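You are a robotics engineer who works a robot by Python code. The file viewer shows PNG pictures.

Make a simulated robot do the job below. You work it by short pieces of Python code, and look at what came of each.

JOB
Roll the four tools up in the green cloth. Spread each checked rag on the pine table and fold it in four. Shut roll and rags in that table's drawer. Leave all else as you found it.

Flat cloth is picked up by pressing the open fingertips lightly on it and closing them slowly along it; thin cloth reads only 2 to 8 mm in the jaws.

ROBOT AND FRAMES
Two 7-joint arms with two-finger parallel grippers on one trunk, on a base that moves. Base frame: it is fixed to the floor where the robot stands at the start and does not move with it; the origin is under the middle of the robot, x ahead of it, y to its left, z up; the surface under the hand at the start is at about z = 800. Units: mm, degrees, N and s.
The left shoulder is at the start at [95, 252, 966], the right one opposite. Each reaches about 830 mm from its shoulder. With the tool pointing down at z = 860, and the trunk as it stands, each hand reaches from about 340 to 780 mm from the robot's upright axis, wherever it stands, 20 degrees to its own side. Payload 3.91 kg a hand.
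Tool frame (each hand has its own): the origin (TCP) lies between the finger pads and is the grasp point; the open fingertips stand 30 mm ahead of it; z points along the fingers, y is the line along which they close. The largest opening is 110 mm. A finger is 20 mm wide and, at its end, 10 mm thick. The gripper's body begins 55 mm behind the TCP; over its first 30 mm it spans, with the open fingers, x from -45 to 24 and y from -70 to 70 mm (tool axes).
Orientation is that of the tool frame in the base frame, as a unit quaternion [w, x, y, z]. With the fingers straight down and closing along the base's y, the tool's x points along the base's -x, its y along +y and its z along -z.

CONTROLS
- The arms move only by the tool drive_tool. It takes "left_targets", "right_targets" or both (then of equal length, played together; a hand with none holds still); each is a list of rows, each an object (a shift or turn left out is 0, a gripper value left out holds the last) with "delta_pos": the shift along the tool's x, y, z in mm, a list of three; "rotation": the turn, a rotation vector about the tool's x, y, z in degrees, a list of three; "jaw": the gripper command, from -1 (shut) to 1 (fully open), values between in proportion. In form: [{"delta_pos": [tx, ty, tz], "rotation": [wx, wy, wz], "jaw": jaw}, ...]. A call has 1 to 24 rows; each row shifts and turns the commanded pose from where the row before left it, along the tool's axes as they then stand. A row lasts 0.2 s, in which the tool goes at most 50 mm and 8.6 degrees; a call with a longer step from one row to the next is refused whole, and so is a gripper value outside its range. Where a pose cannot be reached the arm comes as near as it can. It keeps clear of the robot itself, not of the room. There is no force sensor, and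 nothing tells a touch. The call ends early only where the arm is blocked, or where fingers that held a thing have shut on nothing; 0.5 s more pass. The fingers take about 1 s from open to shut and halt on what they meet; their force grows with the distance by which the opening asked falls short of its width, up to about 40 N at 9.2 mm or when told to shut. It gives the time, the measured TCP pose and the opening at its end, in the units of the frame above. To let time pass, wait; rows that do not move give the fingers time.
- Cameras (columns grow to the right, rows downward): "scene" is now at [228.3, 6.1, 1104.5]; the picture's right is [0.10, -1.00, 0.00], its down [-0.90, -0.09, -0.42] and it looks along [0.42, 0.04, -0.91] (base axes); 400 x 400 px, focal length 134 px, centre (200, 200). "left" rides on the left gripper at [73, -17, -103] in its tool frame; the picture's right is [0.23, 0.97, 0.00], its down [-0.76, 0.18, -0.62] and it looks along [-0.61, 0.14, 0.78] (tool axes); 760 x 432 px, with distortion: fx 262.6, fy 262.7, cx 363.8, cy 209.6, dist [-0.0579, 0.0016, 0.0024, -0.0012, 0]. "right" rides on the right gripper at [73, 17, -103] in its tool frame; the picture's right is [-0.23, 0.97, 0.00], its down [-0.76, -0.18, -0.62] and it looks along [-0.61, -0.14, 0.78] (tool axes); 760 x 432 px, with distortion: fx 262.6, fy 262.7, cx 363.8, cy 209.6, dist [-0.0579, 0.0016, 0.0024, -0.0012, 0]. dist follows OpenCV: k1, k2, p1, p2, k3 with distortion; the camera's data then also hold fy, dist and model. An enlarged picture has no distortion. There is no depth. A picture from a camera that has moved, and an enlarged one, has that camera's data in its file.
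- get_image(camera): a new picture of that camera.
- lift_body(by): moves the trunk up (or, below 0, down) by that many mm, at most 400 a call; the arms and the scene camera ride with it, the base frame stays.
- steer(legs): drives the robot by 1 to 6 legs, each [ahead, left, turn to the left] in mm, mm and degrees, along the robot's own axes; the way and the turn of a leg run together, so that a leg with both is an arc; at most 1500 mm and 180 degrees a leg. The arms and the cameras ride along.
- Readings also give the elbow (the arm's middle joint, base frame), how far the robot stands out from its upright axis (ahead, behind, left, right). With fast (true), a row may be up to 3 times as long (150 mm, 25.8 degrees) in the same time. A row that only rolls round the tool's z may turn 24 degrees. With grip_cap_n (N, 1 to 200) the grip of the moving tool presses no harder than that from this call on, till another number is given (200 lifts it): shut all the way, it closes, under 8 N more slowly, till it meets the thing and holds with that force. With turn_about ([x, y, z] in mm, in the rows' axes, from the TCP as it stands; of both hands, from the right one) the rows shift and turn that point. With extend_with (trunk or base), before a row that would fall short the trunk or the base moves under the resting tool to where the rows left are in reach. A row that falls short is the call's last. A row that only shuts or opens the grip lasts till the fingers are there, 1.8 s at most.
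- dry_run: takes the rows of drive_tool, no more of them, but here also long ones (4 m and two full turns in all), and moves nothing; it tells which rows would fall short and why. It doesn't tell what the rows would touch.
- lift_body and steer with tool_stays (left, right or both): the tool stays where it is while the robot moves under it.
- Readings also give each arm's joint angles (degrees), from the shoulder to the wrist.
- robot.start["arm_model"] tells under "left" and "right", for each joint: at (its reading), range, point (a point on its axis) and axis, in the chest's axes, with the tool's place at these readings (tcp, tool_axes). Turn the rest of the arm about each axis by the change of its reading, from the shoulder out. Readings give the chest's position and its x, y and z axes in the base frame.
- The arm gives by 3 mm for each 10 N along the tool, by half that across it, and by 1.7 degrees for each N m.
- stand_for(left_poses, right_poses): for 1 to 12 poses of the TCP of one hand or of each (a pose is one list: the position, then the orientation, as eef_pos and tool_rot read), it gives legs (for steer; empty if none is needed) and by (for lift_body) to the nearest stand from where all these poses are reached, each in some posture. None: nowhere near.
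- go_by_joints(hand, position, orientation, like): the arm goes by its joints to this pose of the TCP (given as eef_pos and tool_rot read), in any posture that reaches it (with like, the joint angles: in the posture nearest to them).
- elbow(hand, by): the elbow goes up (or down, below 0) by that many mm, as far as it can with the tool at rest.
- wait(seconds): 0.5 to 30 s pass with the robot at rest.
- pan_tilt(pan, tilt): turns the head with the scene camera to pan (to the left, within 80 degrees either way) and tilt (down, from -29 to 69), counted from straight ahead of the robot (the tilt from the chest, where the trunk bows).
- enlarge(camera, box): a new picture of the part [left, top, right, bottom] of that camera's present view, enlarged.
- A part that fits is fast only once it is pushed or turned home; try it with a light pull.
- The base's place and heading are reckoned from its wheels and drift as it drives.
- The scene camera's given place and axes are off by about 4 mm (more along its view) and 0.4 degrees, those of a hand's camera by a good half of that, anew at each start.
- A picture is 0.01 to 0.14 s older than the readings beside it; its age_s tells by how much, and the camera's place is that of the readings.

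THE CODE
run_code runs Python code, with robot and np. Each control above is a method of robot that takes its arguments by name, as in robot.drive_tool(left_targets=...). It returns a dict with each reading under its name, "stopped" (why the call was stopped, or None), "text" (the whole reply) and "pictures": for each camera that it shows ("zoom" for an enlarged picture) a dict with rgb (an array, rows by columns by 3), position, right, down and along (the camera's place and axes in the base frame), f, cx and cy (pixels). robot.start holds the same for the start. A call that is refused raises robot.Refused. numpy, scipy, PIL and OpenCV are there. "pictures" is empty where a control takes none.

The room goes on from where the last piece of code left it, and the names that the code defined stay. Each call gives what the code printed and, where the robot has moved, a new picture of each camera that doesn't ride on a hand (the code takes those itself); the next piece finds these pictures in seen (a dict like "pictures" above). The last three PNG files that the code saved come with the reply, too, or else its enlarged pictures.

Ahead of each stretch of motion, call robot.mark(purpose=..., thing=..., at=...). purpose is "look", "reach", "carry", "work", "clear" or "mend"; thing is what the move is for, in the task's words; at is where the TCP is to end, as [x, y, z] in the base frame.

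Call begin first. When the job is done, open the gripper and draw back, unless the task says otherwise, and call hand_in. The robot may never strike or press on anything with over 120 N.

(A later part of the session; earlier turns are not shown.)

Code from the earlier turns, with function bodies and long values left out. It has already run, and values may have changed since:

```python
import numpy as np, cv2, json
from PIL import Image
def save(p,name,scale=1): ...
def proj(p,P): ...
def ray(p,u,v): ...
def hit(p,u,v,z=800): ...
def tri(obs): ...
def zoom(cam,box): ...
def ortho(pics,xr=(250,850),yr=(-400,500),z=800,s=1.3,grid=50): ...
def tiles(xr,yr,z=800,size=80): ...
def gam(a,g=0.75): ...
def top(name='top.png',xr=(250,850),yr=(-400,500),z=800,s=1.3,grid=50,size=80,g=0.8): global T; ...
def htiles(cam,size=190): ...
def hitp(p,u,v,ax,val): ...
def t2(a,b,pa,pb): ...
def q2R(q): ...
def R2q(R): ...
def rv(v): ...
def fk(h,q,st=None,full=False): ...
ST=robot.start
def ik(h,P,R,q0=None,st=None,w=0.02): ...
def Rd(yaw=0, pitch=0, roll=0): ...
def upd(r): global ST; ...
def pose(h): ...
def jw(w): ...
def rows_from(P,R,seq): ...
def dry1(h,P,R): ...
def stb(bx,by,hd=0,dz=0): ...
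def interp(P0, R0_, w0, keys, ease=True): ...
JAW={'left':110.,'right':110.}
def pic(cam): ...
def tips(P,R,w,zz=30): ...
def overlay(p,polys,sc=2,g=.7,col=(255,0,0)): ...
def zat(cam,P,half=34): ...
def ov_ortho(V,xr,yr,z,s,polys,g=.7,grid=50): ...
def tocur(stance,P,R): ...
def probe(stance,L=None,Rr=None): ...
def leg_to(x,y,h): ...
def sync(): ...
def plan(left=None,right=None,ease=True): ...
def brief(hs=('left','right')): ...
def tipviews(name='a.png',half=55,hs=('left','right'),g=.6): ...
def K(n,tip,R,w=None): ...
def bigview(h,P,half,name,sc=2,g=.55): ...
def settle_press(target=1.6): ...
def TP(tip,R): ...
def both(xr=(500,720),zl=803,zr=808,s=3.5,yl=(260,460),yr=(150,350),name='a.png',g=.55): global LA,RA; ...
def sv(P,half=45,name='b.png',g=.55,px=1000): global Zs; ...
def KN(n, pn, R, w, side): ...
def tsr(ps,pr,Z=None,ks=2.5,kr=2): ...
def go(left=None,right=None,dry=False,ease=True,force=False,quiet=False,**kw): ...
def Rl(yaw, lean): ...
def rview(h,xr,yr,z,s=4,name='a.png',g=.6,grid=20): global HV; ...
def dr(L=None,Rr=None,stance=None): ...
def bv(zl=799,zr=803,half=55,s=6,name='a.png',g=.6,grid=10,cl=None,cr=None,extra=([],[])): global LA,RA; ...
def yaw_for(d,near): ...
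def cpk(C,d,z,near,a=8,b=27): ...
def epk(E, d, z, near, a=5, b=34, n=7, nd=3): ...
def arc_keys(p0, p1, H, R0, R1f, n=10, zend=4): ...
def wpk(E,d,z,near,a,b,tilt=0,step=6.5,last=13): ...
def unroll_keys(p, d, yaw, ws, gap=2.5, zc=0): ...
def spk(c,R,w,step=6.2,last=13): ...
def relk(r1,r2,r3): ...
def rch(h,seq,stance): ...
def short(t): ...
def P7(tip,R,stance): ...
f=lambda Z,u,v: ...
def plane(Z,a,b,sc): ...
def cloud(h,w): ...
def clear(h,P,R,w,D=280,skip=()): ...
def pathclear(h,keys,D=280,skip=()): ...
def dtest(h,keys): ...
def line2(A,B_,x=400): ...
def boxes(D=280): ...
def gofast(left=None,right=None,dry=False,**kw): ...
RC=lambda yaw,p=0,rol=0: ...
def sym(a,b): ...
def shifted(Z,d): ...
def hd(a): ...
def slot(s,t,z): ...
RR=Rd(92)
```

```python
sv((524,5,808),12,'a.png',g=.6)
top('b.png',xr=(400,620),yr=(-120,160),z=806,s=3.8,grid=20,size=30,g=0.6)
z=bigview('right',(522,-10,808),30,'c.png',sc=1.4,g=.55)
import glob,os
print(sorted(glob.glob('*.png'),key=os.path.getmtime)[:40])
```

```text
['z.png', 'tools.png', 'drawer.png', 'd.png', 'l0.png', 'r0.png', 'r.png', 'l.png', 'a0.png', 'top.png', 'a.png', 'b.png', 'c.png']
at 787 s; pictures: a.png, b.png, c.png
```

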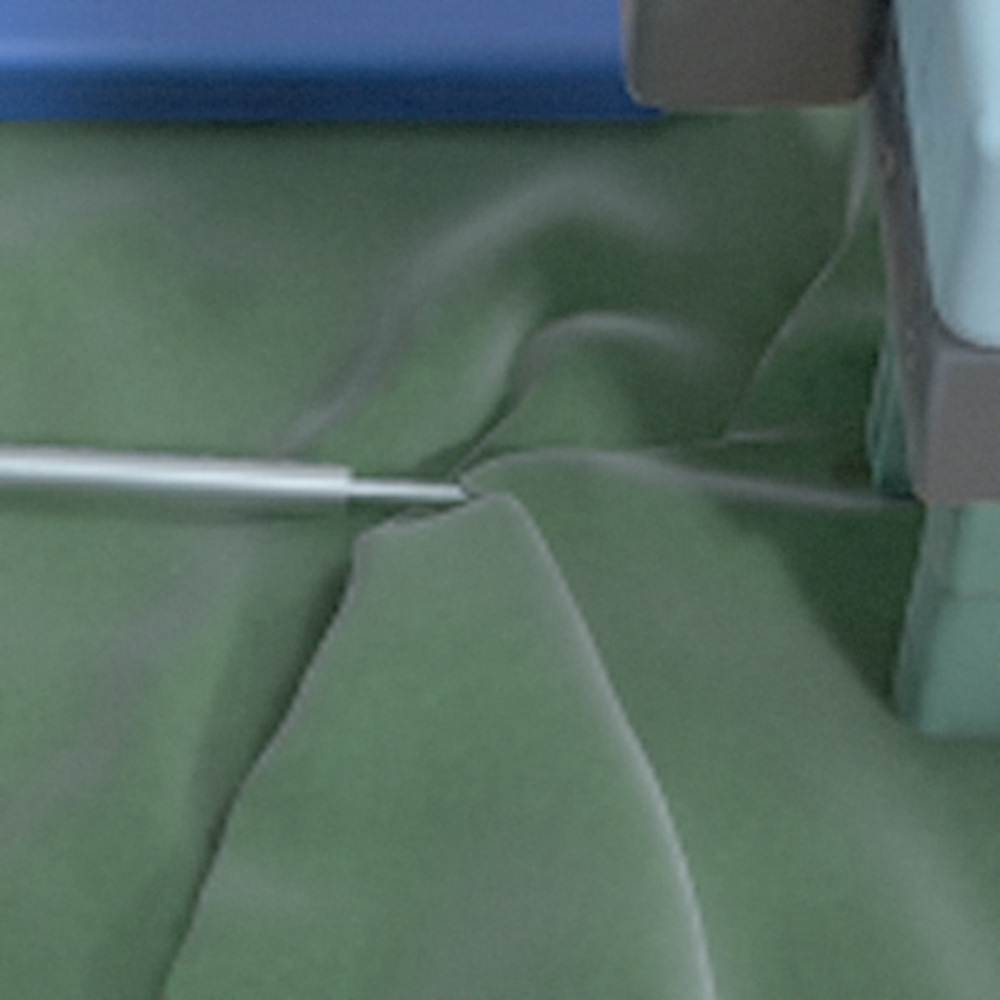

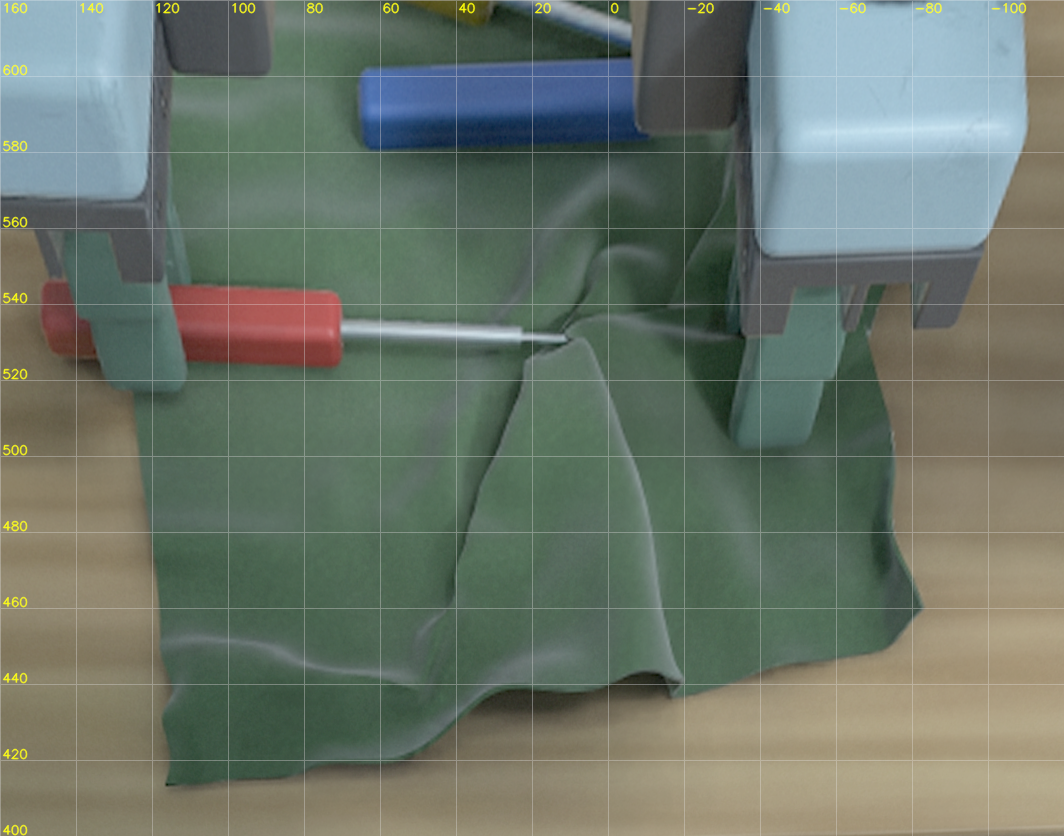

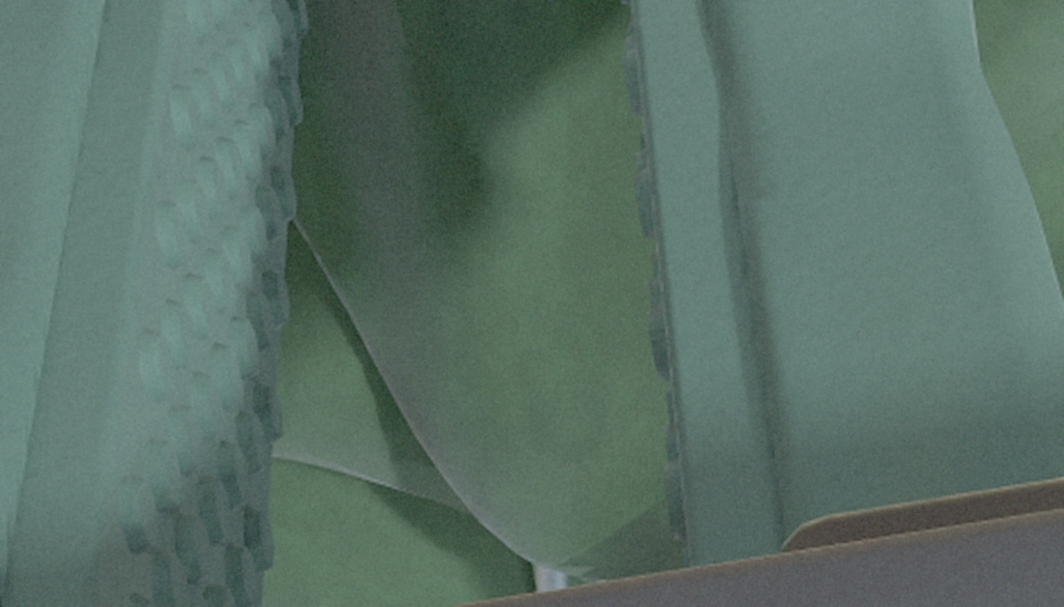

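View tools.png

```text
The path tools.png is not an absolute path, it should start with `/`. Maybe you meant /tools.png?
```

```python
print(os.getcwd())
im=Image.open('tools.png'); print(im.size); im.save('a.png')
```

```text
/workdir/runs/start0
(800, 800)
at 787 s; pictures: a.png
```

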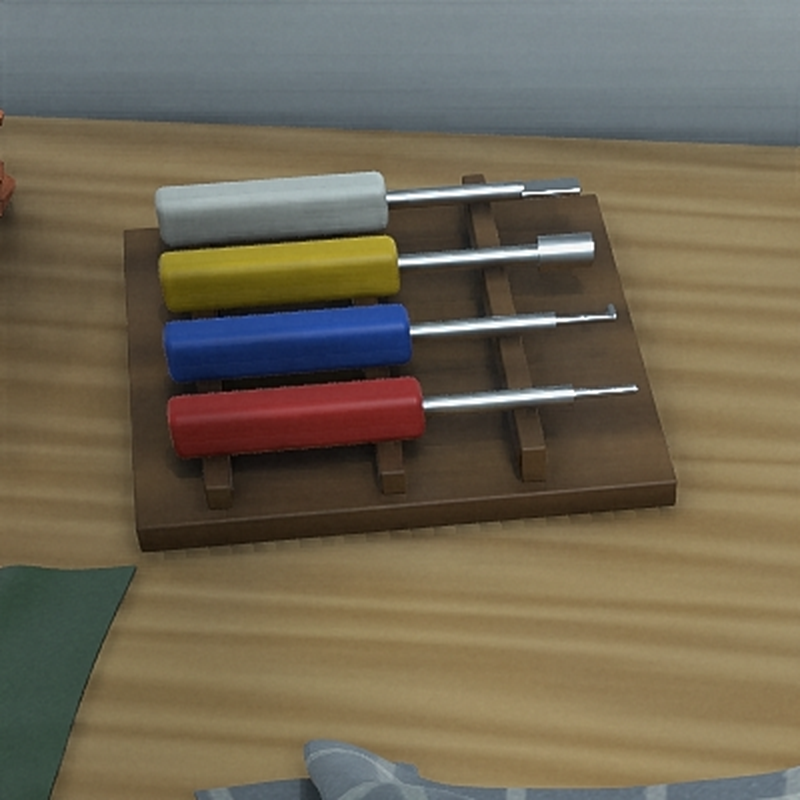

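```python
robot.mark(purpose='mend',thing='red tool, pull the needle out of the cloth',at=[526,133,834])
go(right=[KN(5,(512,-48,801.3),RR,0,(1,0,0)),KN(1,(512,-48,801.4),RR,0,(1,0,0))],ease=False,grip_cap_n=25,quiet=True)
print('right opening',ST['right_opening'])
def twist(a,y,z=808.5):  # turn about the tool's own axis
    R=rv([0,0,-3])@rv([0,a,0])@Rd(-90); ax=np.array([526.5+(y-122)*.05,y,z])
    return K(2,ax+R[:,2]*4,R,0)
go(left=[twist(9,127),twist(0,131),twist(-9,134),twist(0,135)],ease=False,grip_cap_n=25,quiet=True)
brief()
sv((524,15,808),22,'a.png',g=.6)
```

```text
right err [-0.2  1.7  2.7] rot err [ 0.2 -0.1 -0.1]
right opening 2.0
  left err [ 0.2 -0.5 -0.7] rot err [-0.2 -0.2  0. ]
  left [527.4 134.5 833.8] z-ax [0.0, -0.0, -1.0] y-ax [1.0, -0.05, 0.0] open 11.9 q [110, 23, -84, 88, 80, -91, -31] elb [359, 394, 1021]
  right [513.  -46.7 834.1] z-ax [-0.0, 0.0, -1.0] y-ax [-1.0, -0.03, -0.0] open 2.0 q [109, 25, -83, 93, 79, -92, -23] elb [377, -324, 1019]
  t 791.5 base [-16.6, 30.7, 1.8] chest [40.3, 31.0, 1090.5]
at 792 s; pictures: scene, a.png
```

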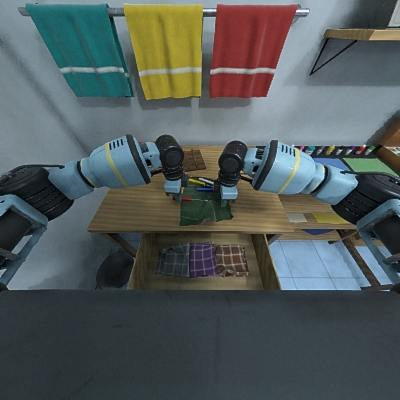

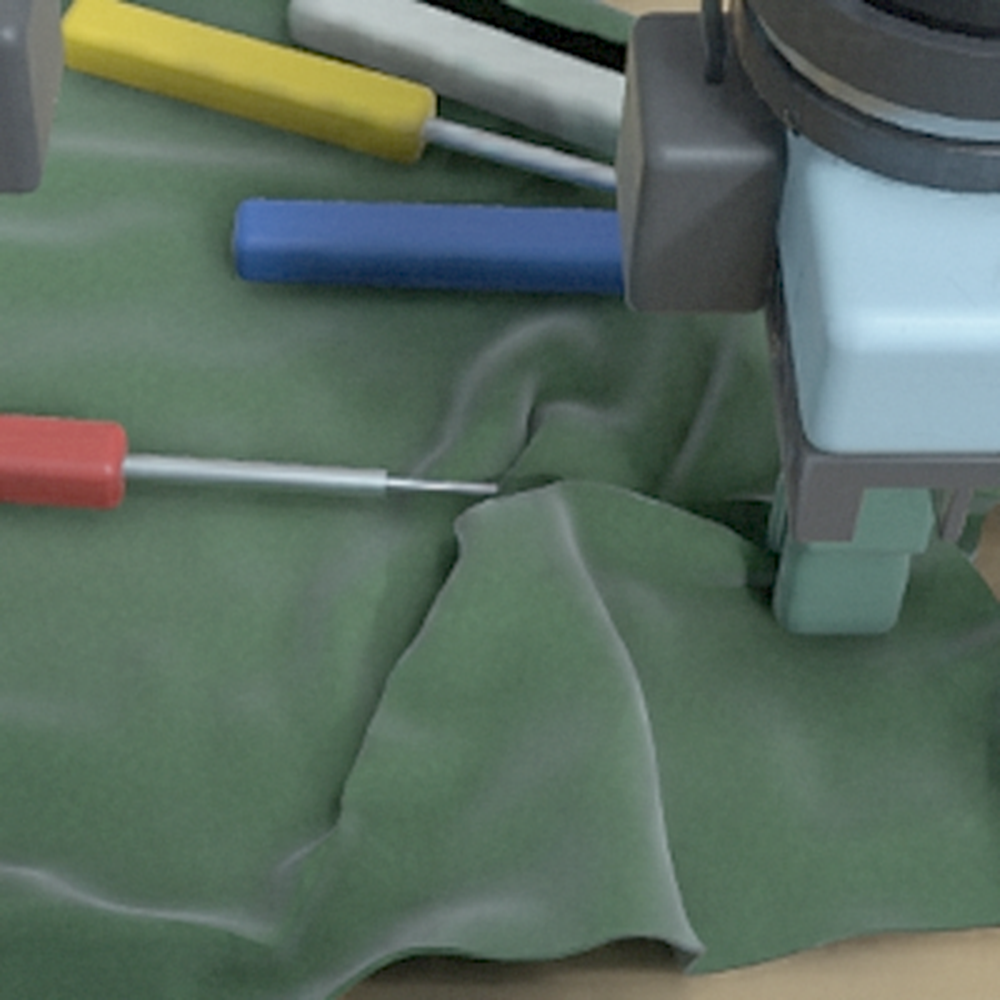

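```python
robot.mark(purpose='mend',thing='green cloth, draw it flat again',at=[488,-96,837])
go(left=[K(3,(527,136,822),Rd(-92,0,-3),0),K(4,(530,125,832),Rd(-88,0,-3),0)],
   right=[K(2,(511,-53,809),RR,0),K(5,(488,-96,807),Rd(94),0)],quiet=True,grip_cap_n=18)
top('a.png',xr=(390,700),yr=(-170,160),z=804,s=3.2,grid=20,size=40,g=0.6)
rview('right',(400,690),(-190,20),805,s=3.6,name='b.png',grid=20)
rview('left',(400,700),(40,180),801,s=3.6,name='c.png',grid=20)
```

```text
left err [ 0.5 -0.5 -0.1] rot err [ 0.1 -0.   0.1]
  right err [-0.8  0.5  1. ] rot err [-0.1 -0.2 -0. ]
at 793 s; pictures: scene, a.png, b.png, c.png
```

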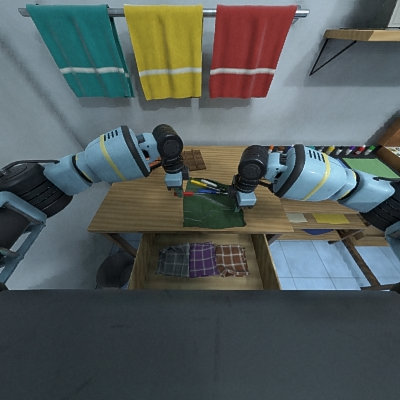

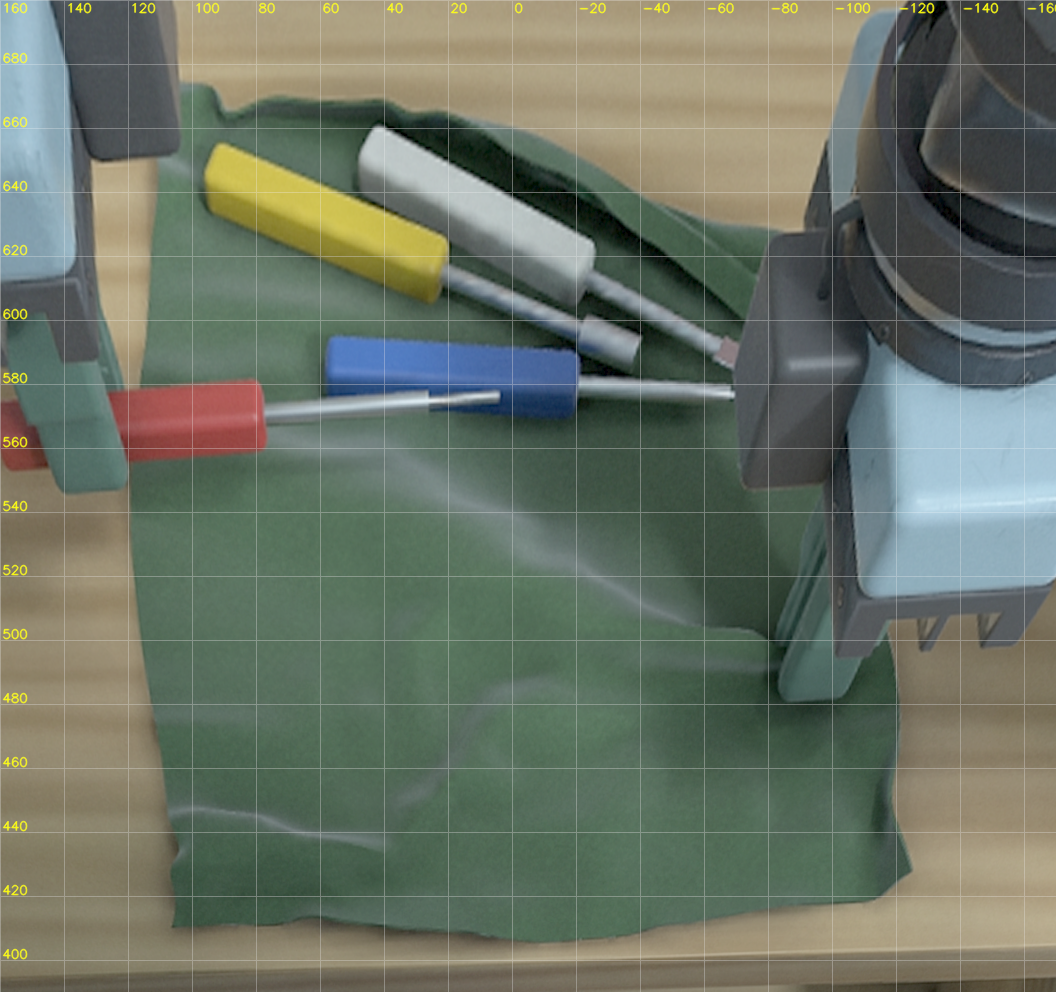

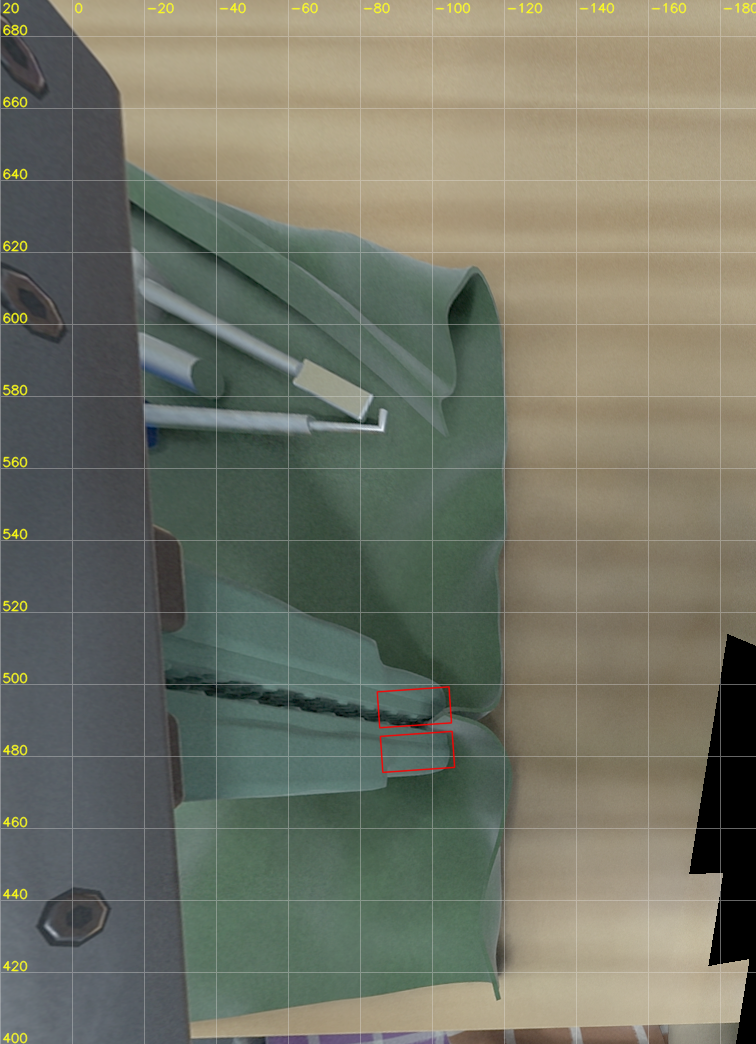

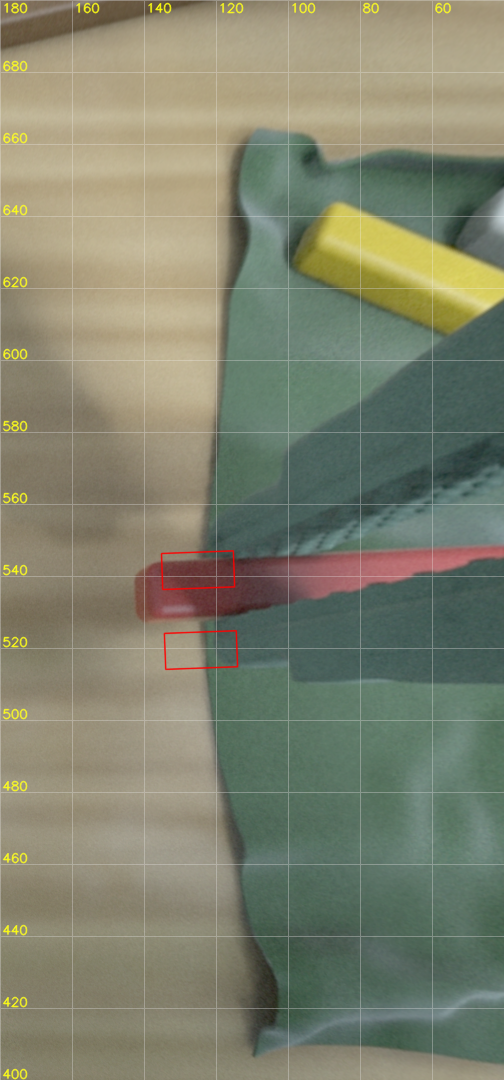

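```python
PH=0.5; uu=hd(90+PH); vv=hd(PH); C0=np.array([542.,3,0]); Rt=Rd(-90+PH)
JAW['right']=2.0
robot.mark(purpose='carry',thing='red tool',at=list(slot(48,0,833)))
go(left=[K(4,slot(52,0,824),Rd(-90+PH,0,-2),0),K(3,slot(48,0,803.3),Rt,0)],
   right=[K(2,(489,-96,806),Rd(94),22),K(2,(495,-102,830),Rd(94),22),K(3,(575,-140,846),Rd(92),20)],quiet=True)
JAW['left']=12.2
robot.mark(purpose='reach',thing='yellow tool',at=[628,62,832])
go(left=[K(2,slot(48,0,803.3),Rt,22),K(2,slot(50,2,826),Rt,22),K(4,(622,64,828),Rd(-112),22)],quiet=True)
rview('left',(520,690),(0,130),811,s=6,name='a.png',grid=10)
rview('right',(500,690),(-130,60),811,s=5,name='b.png',grid=10)
top('c.png',xr=(480,700),yr=(-130,160),z=808,s=3.4,grid=20,size=40,g=0.6)
```

```text
left err [-0.4  0.2 -0.6] rot err [-0.2 -0.1 -0. ]
  right err [-0.9 -0.1  0.6] rot err [0.2 0.  0.3]
  left err [-0.7  0.5 -0.1] rot err [ 0.1 -0.1 -0.2]
at 798 s; pictures: scene, a.png, b.png, c.png
```

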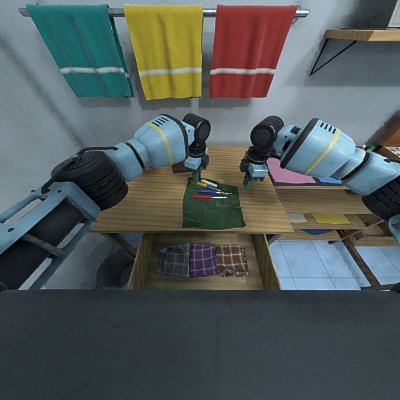

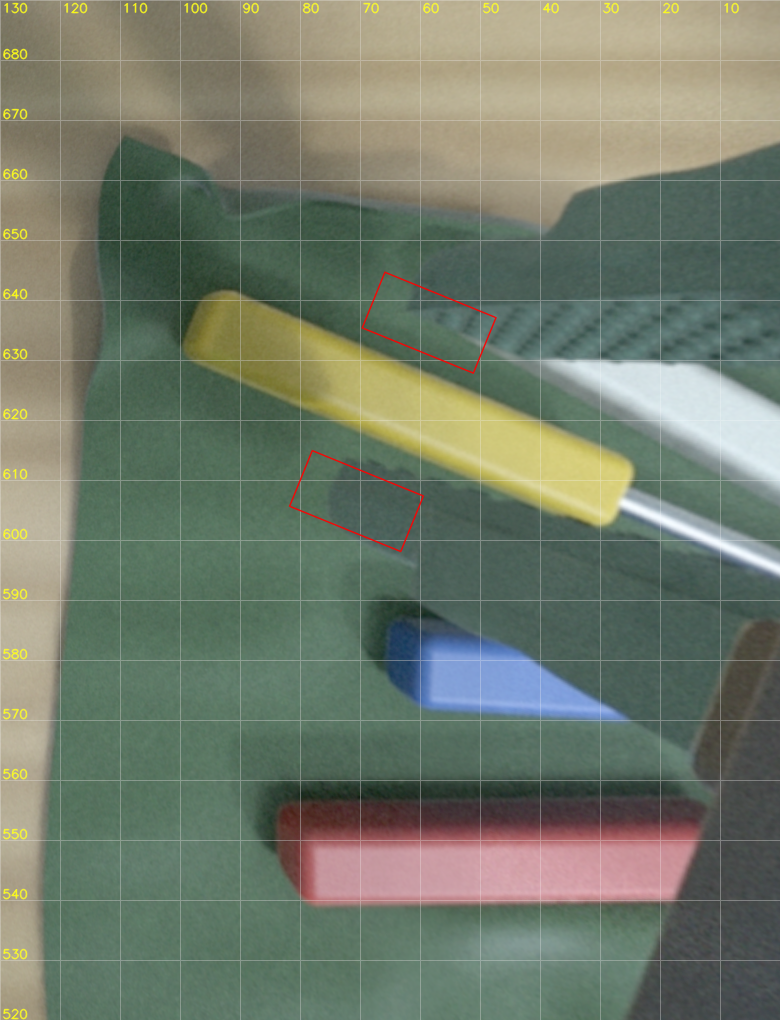

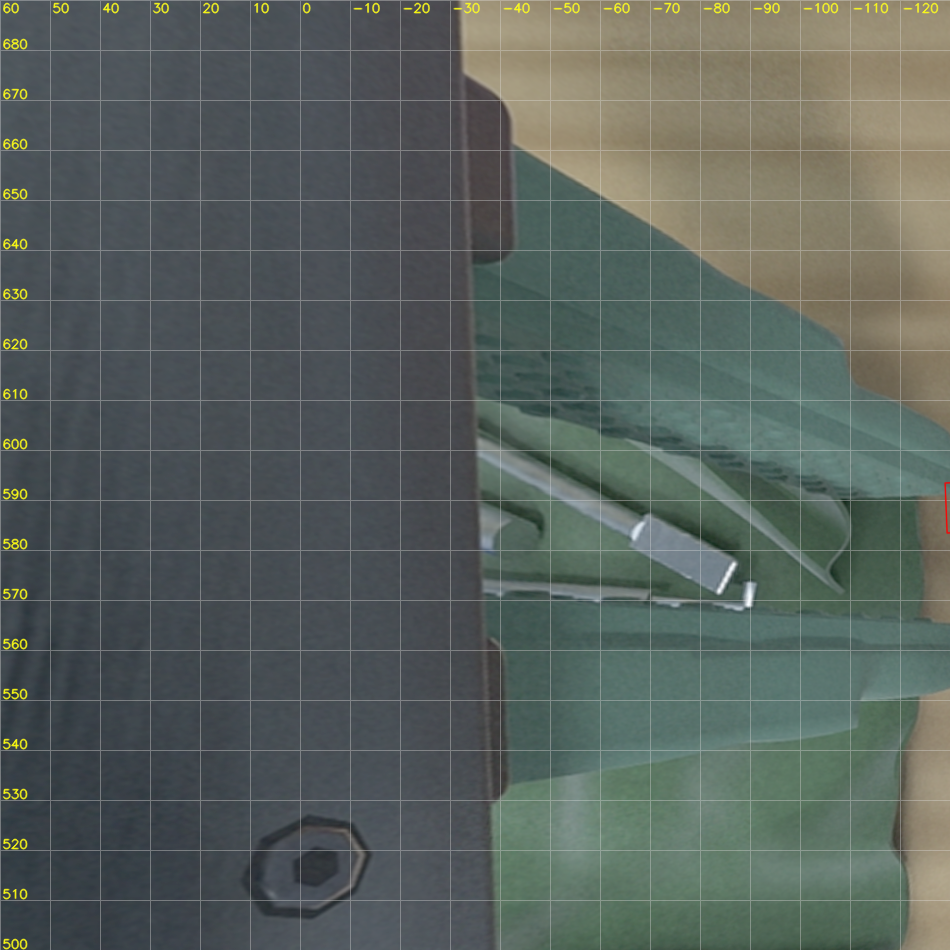

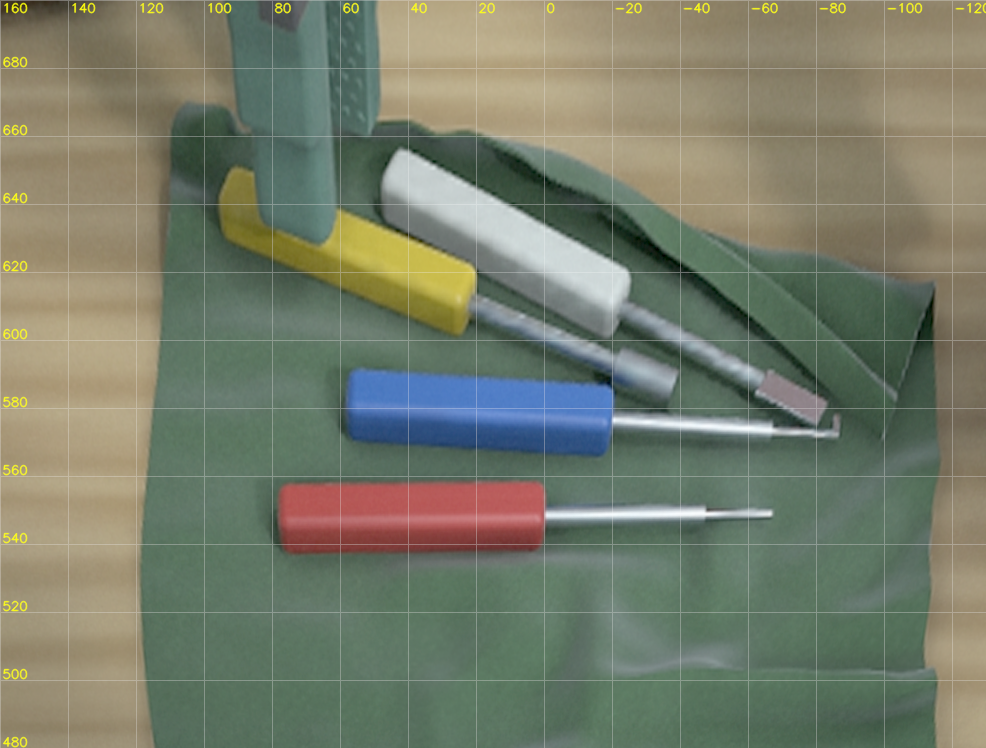

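```python
Ry=Rd(-111.4)
go(left=[K(3,(626.5,75,802.8),Ry,22),K(3,(626.5,75,802.8),Ry,0),K(1,(626.5,75,802.9),Ry,0)],grip_cap_n=18,quiet=True)
print(ST['left_opening'])
robot.mark(purpose='carry',thing='yellow tool',at=list(slot(49,-13.8,843)))
go(left=[K(2,(624,75,826),Ry,0),K(4,slot(50,-12,828),Rt,0),K(2,slot(49,-13.8,813.6),Rt,0)],quiet=True)
rview('left',(490,600),(0,130),811,s=6,name='a.png',grid=10)
top('c.png',xr=(480,700),yr=(-130,160),z=812,s=3.4,grid=20,size=40,g=0.6)
```

```text
left err [-0.3 -0.1 -0.4] rot err [ 0.2 -0.  -0.2]
12.2
  left err [-0.4  0.3 -1. ] rot err [ 0.1 -0.1 -0.2]
at 802 s; pictures: scene, a.png, c.png
```

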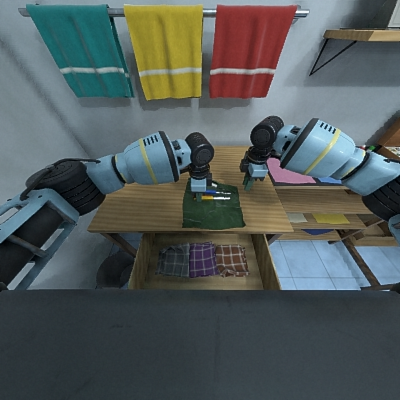

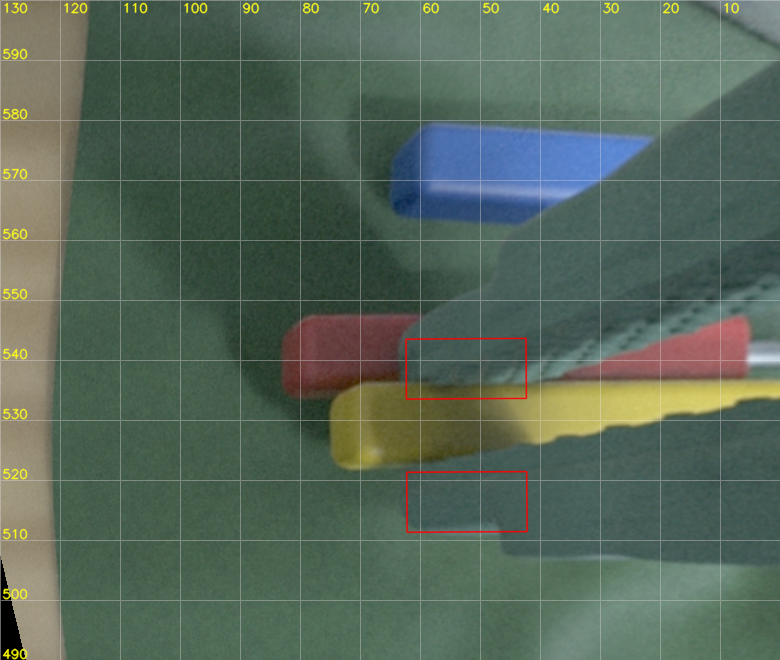

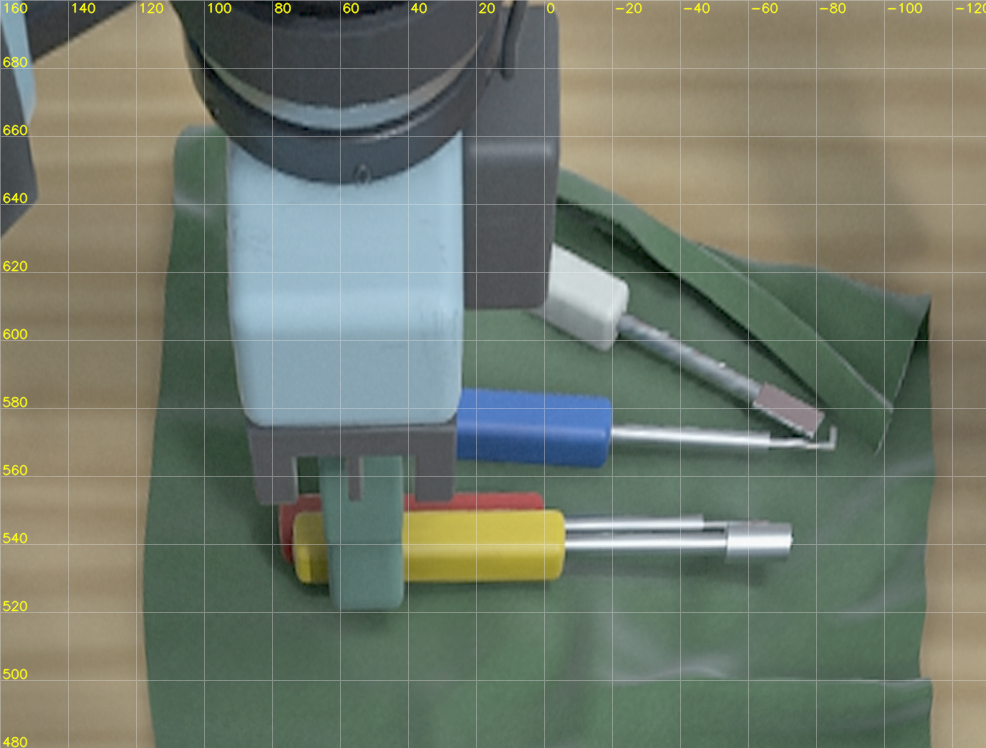

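```python
JAW['left']=12.2
robot.mark(purpose='reach',thing='white tool',at=[630,26,832])
Rw=Rd(-117)
go(left=[K(2,slot(49,-13.8,813.7),Rt,22),K(1,slot(49,-11,822),Rt,22),K(4,(626,27,826),Rw,22)],quiet=True)
rview('left',(510,690),(-40,110),811,s=5.5,name='a.png',grid=10)
top('c.png',xr=(480,700),yr=(-130,160),z=808,s=3.4,grid=20,size=40,g=0.6)
```

```text
left err [-0.4 -1.  -0.6] rot err [-0.1  0.2 -0.1]
at 804 s; pictures: scene, a.png, c.png
```

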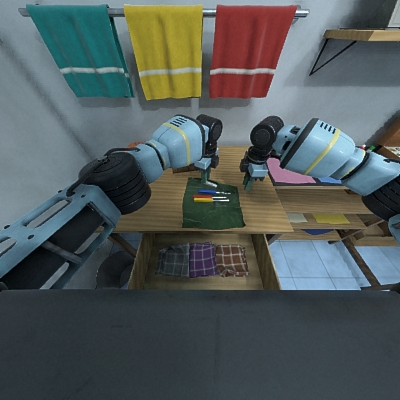

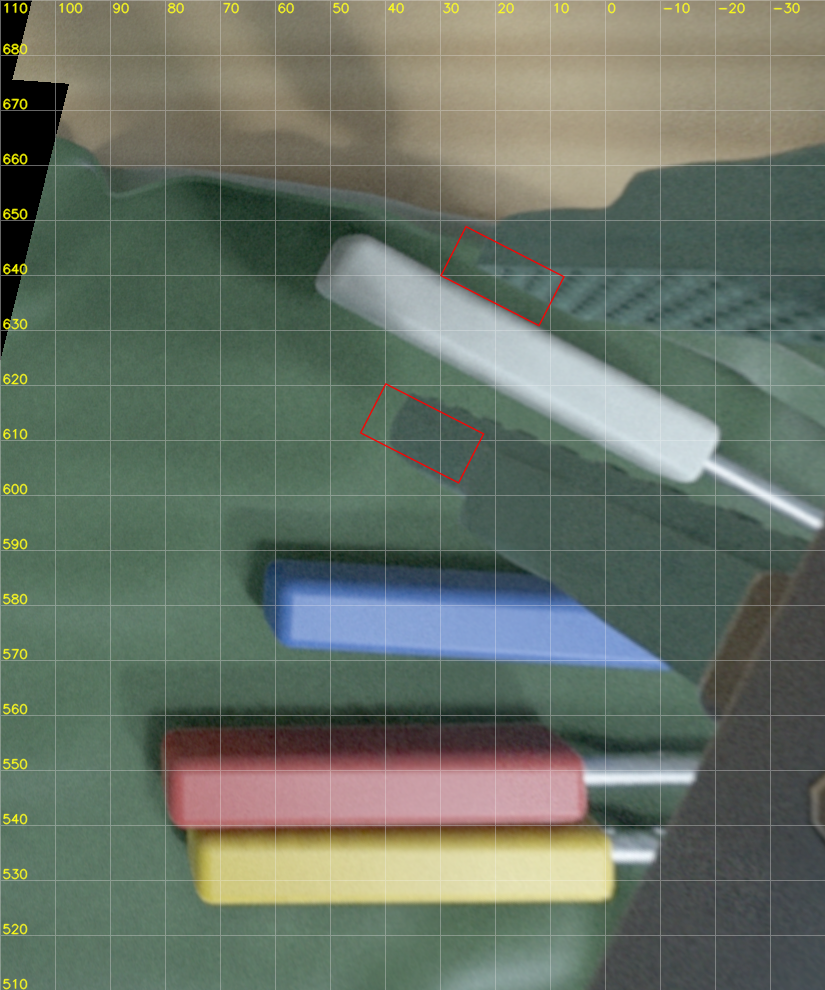

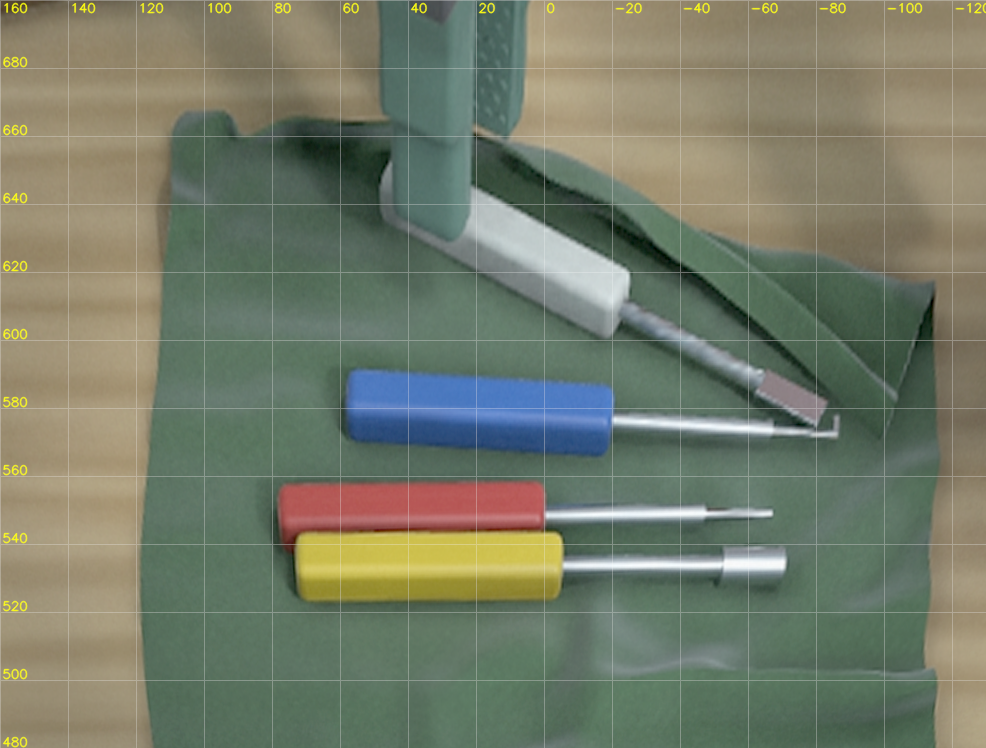

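```python
Rw=Rd(-118.4)
go(left=[K(1,(631.3,29.4,817),Rw,20),K(2,(631.3,29.4,803),Rw,20),K(3,(631.3,29.4,803),Rw,0),K(1,(631.3,29.4,803.1),Rw,0)],grip_cap_n=18,quiet=True)
print(ST['left_opening'])
robot.mark(purpose='carry',thing='white tool',at=list(slot(51,13.4,844)))
go(left=[K(2,(629.5,31,826),Rw,0),K(4,slot(51,15,828),Rt,0),K(2,slot(51,13.4,814),Rt,0)],quiet=True)
rview('left',(500,610),(0,130),811,s=6,name='a.png',grid=10)
top('c.png',xr=(480,700),yr=(-130,160),z=812,s=3.4,grid=20,size=40,g=0.6)
```

```text
left err [ 0.1 -0.3 -0.2] rot err [-0.1  0.1 -0.1]
12.2
  left err [-0.3  0.2 -0.9] rot err [-0.   0.2 -0.1]
at 809 s; pictures: scene, a.png, c.png
```

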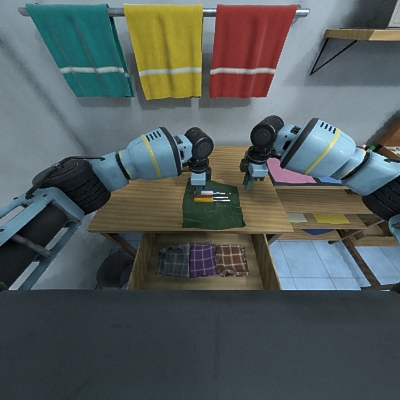

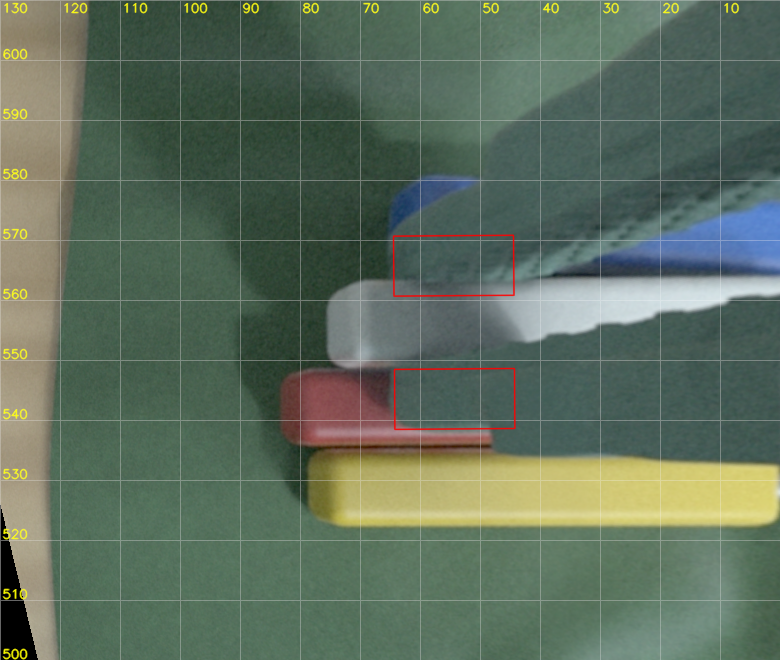

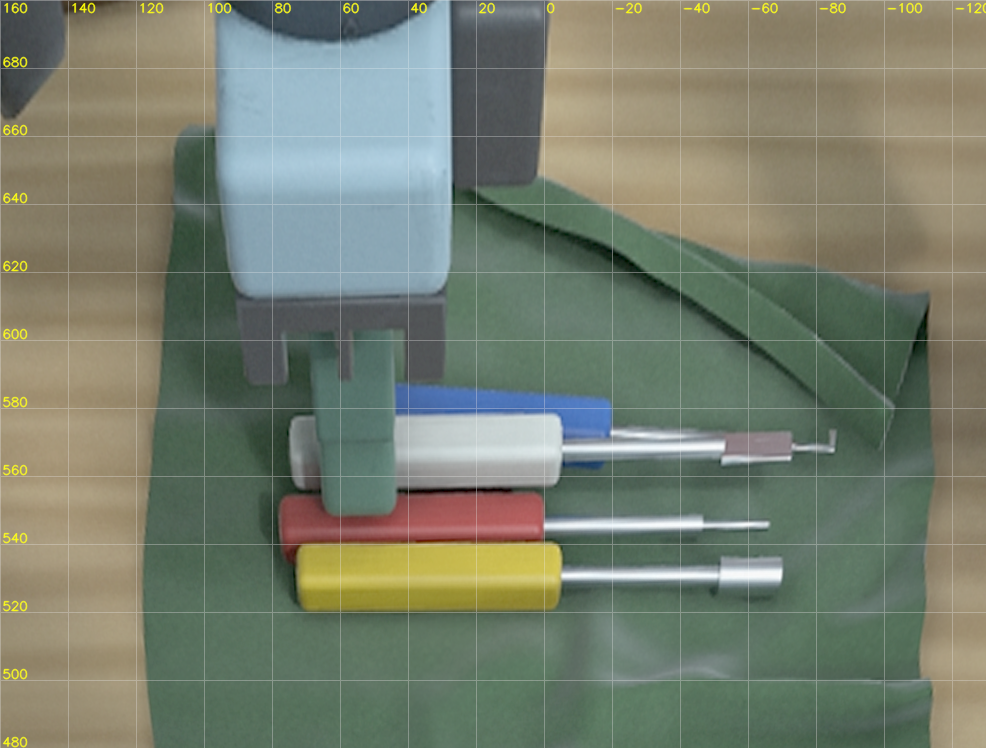

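```python
robot.mark(purpose='carry',thing='white tool',at=list(slot(51,-26.6,844)))
go(left=[K(1,slot(51,10,820),Rt,0),K(2,slot(51,-25,821),Rt,0),K(2,slot(51,-26.6,813.8),Rt,0)],quiet=True)
JAW['left']=12.2
robot.mark(purpose='reach',thing='blue tool',at=[572,30,833])
Rb=Rd(-93)
go(left=[K(2,slot(51,-26.6,813.9),Rt,22),K(1,slot(50,-23,822),Rt,22),K(3,(571,31,822),Rb,24)],quiet=True)
rview('left',(490,620),(-20,110),811,s=6,name='a.png',grid=10)
top('c.png',xr=(480,700),yr=(-130,160),z=808,s=3.4,grid=20,size=40,g=0.6)
```

```text
left err [-0.7 -0.1  0.1] rot err [-0.2 -0.  -0.2]
  left err [-0.6 -0.1 -0.8] rot err [-0.1 -0.1  0.2]
at 812 s; pictures: scene, a.png, c.png
```

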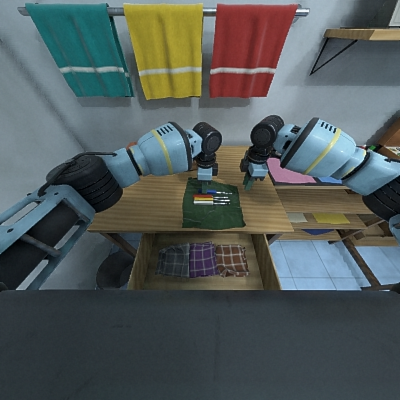

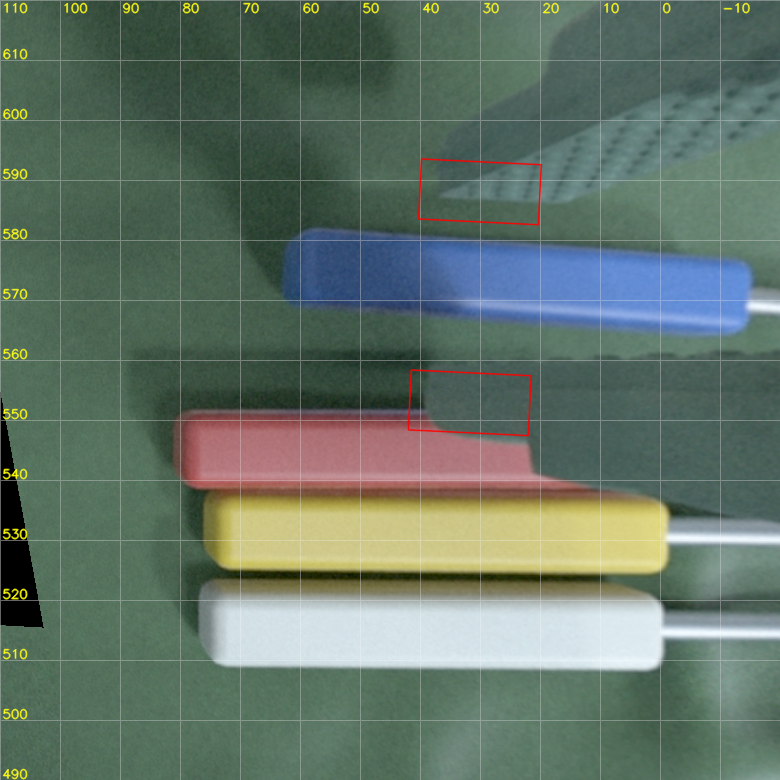

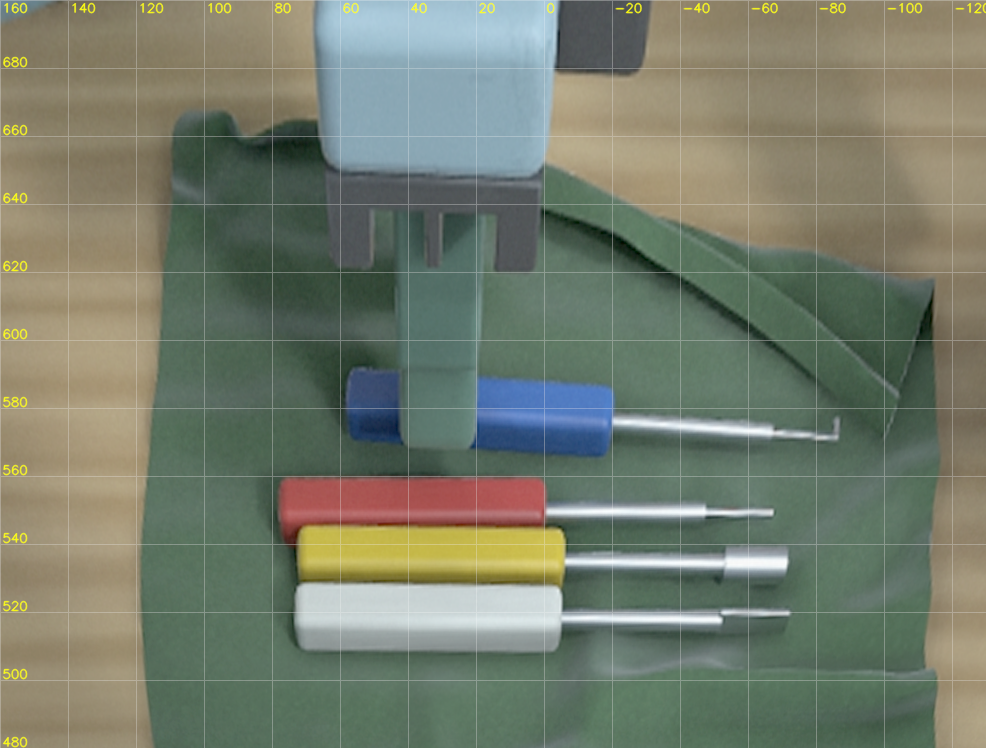

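```python
Rb=Rd(-94)
go(left=[K(1,(573,31,816),Rb,19),K(2,(573,31,802.8),Rb,19),K(3,(573,31,802.8),Rb,0),K(1,(573,31,802.9),Rb,0)],grip_cap_n=18,quiet=True)
print(ST['left_opening'])
robot.mark(purpose='carry',thing='blue tool',at=[526,52,845])
go(left=[K(2,(572,33,826),Rb,0),K(3,(527,52,828),Rd(-90),0),K(2,(526,52,815.6),Rd(-90),0)],quiet=True)
JAW['left']=12.2
robot.mark(purpose='reach',thing='green cloth, near corners',at=[425,100,845])
RL=Rd(-90);RR=Rd(90)
go(left=[K(2,(526,52,815.7),RL,22),K(2,(523,54,838),RL,24),K(4,(420,100,824),RL,26)],
   right=[K(8,(428,-104,828),RR,26)],quiet=True)
rview('left',(385,560),(40,150),801,s=5,name='a.png',grid=10)
rview('right',(385,560),(-150,-40),805,s=5,name='b.png',grid=10)
top('c.png',xr=(380,700),yr=(-150,160),z=806,s=3.2,grid=20,size=40,g=0.6)
```

```text
left err [-0.3  0.1 -0.9] rot err [-0.1 -0.1 -0.1]
12.2
  left err [-0.1  0.1 -0.6] rot err [-0.1  0.1 -0.2]
  left err [ 0.1  0.2 -1.4] rot err [-0.2  0.  -0.2]
  right err [-1.   0.3  0.4] rot err [-0.1 -0.1  0.2]
at 819 s; pictures: scene, a.png, b.png, c.png
```

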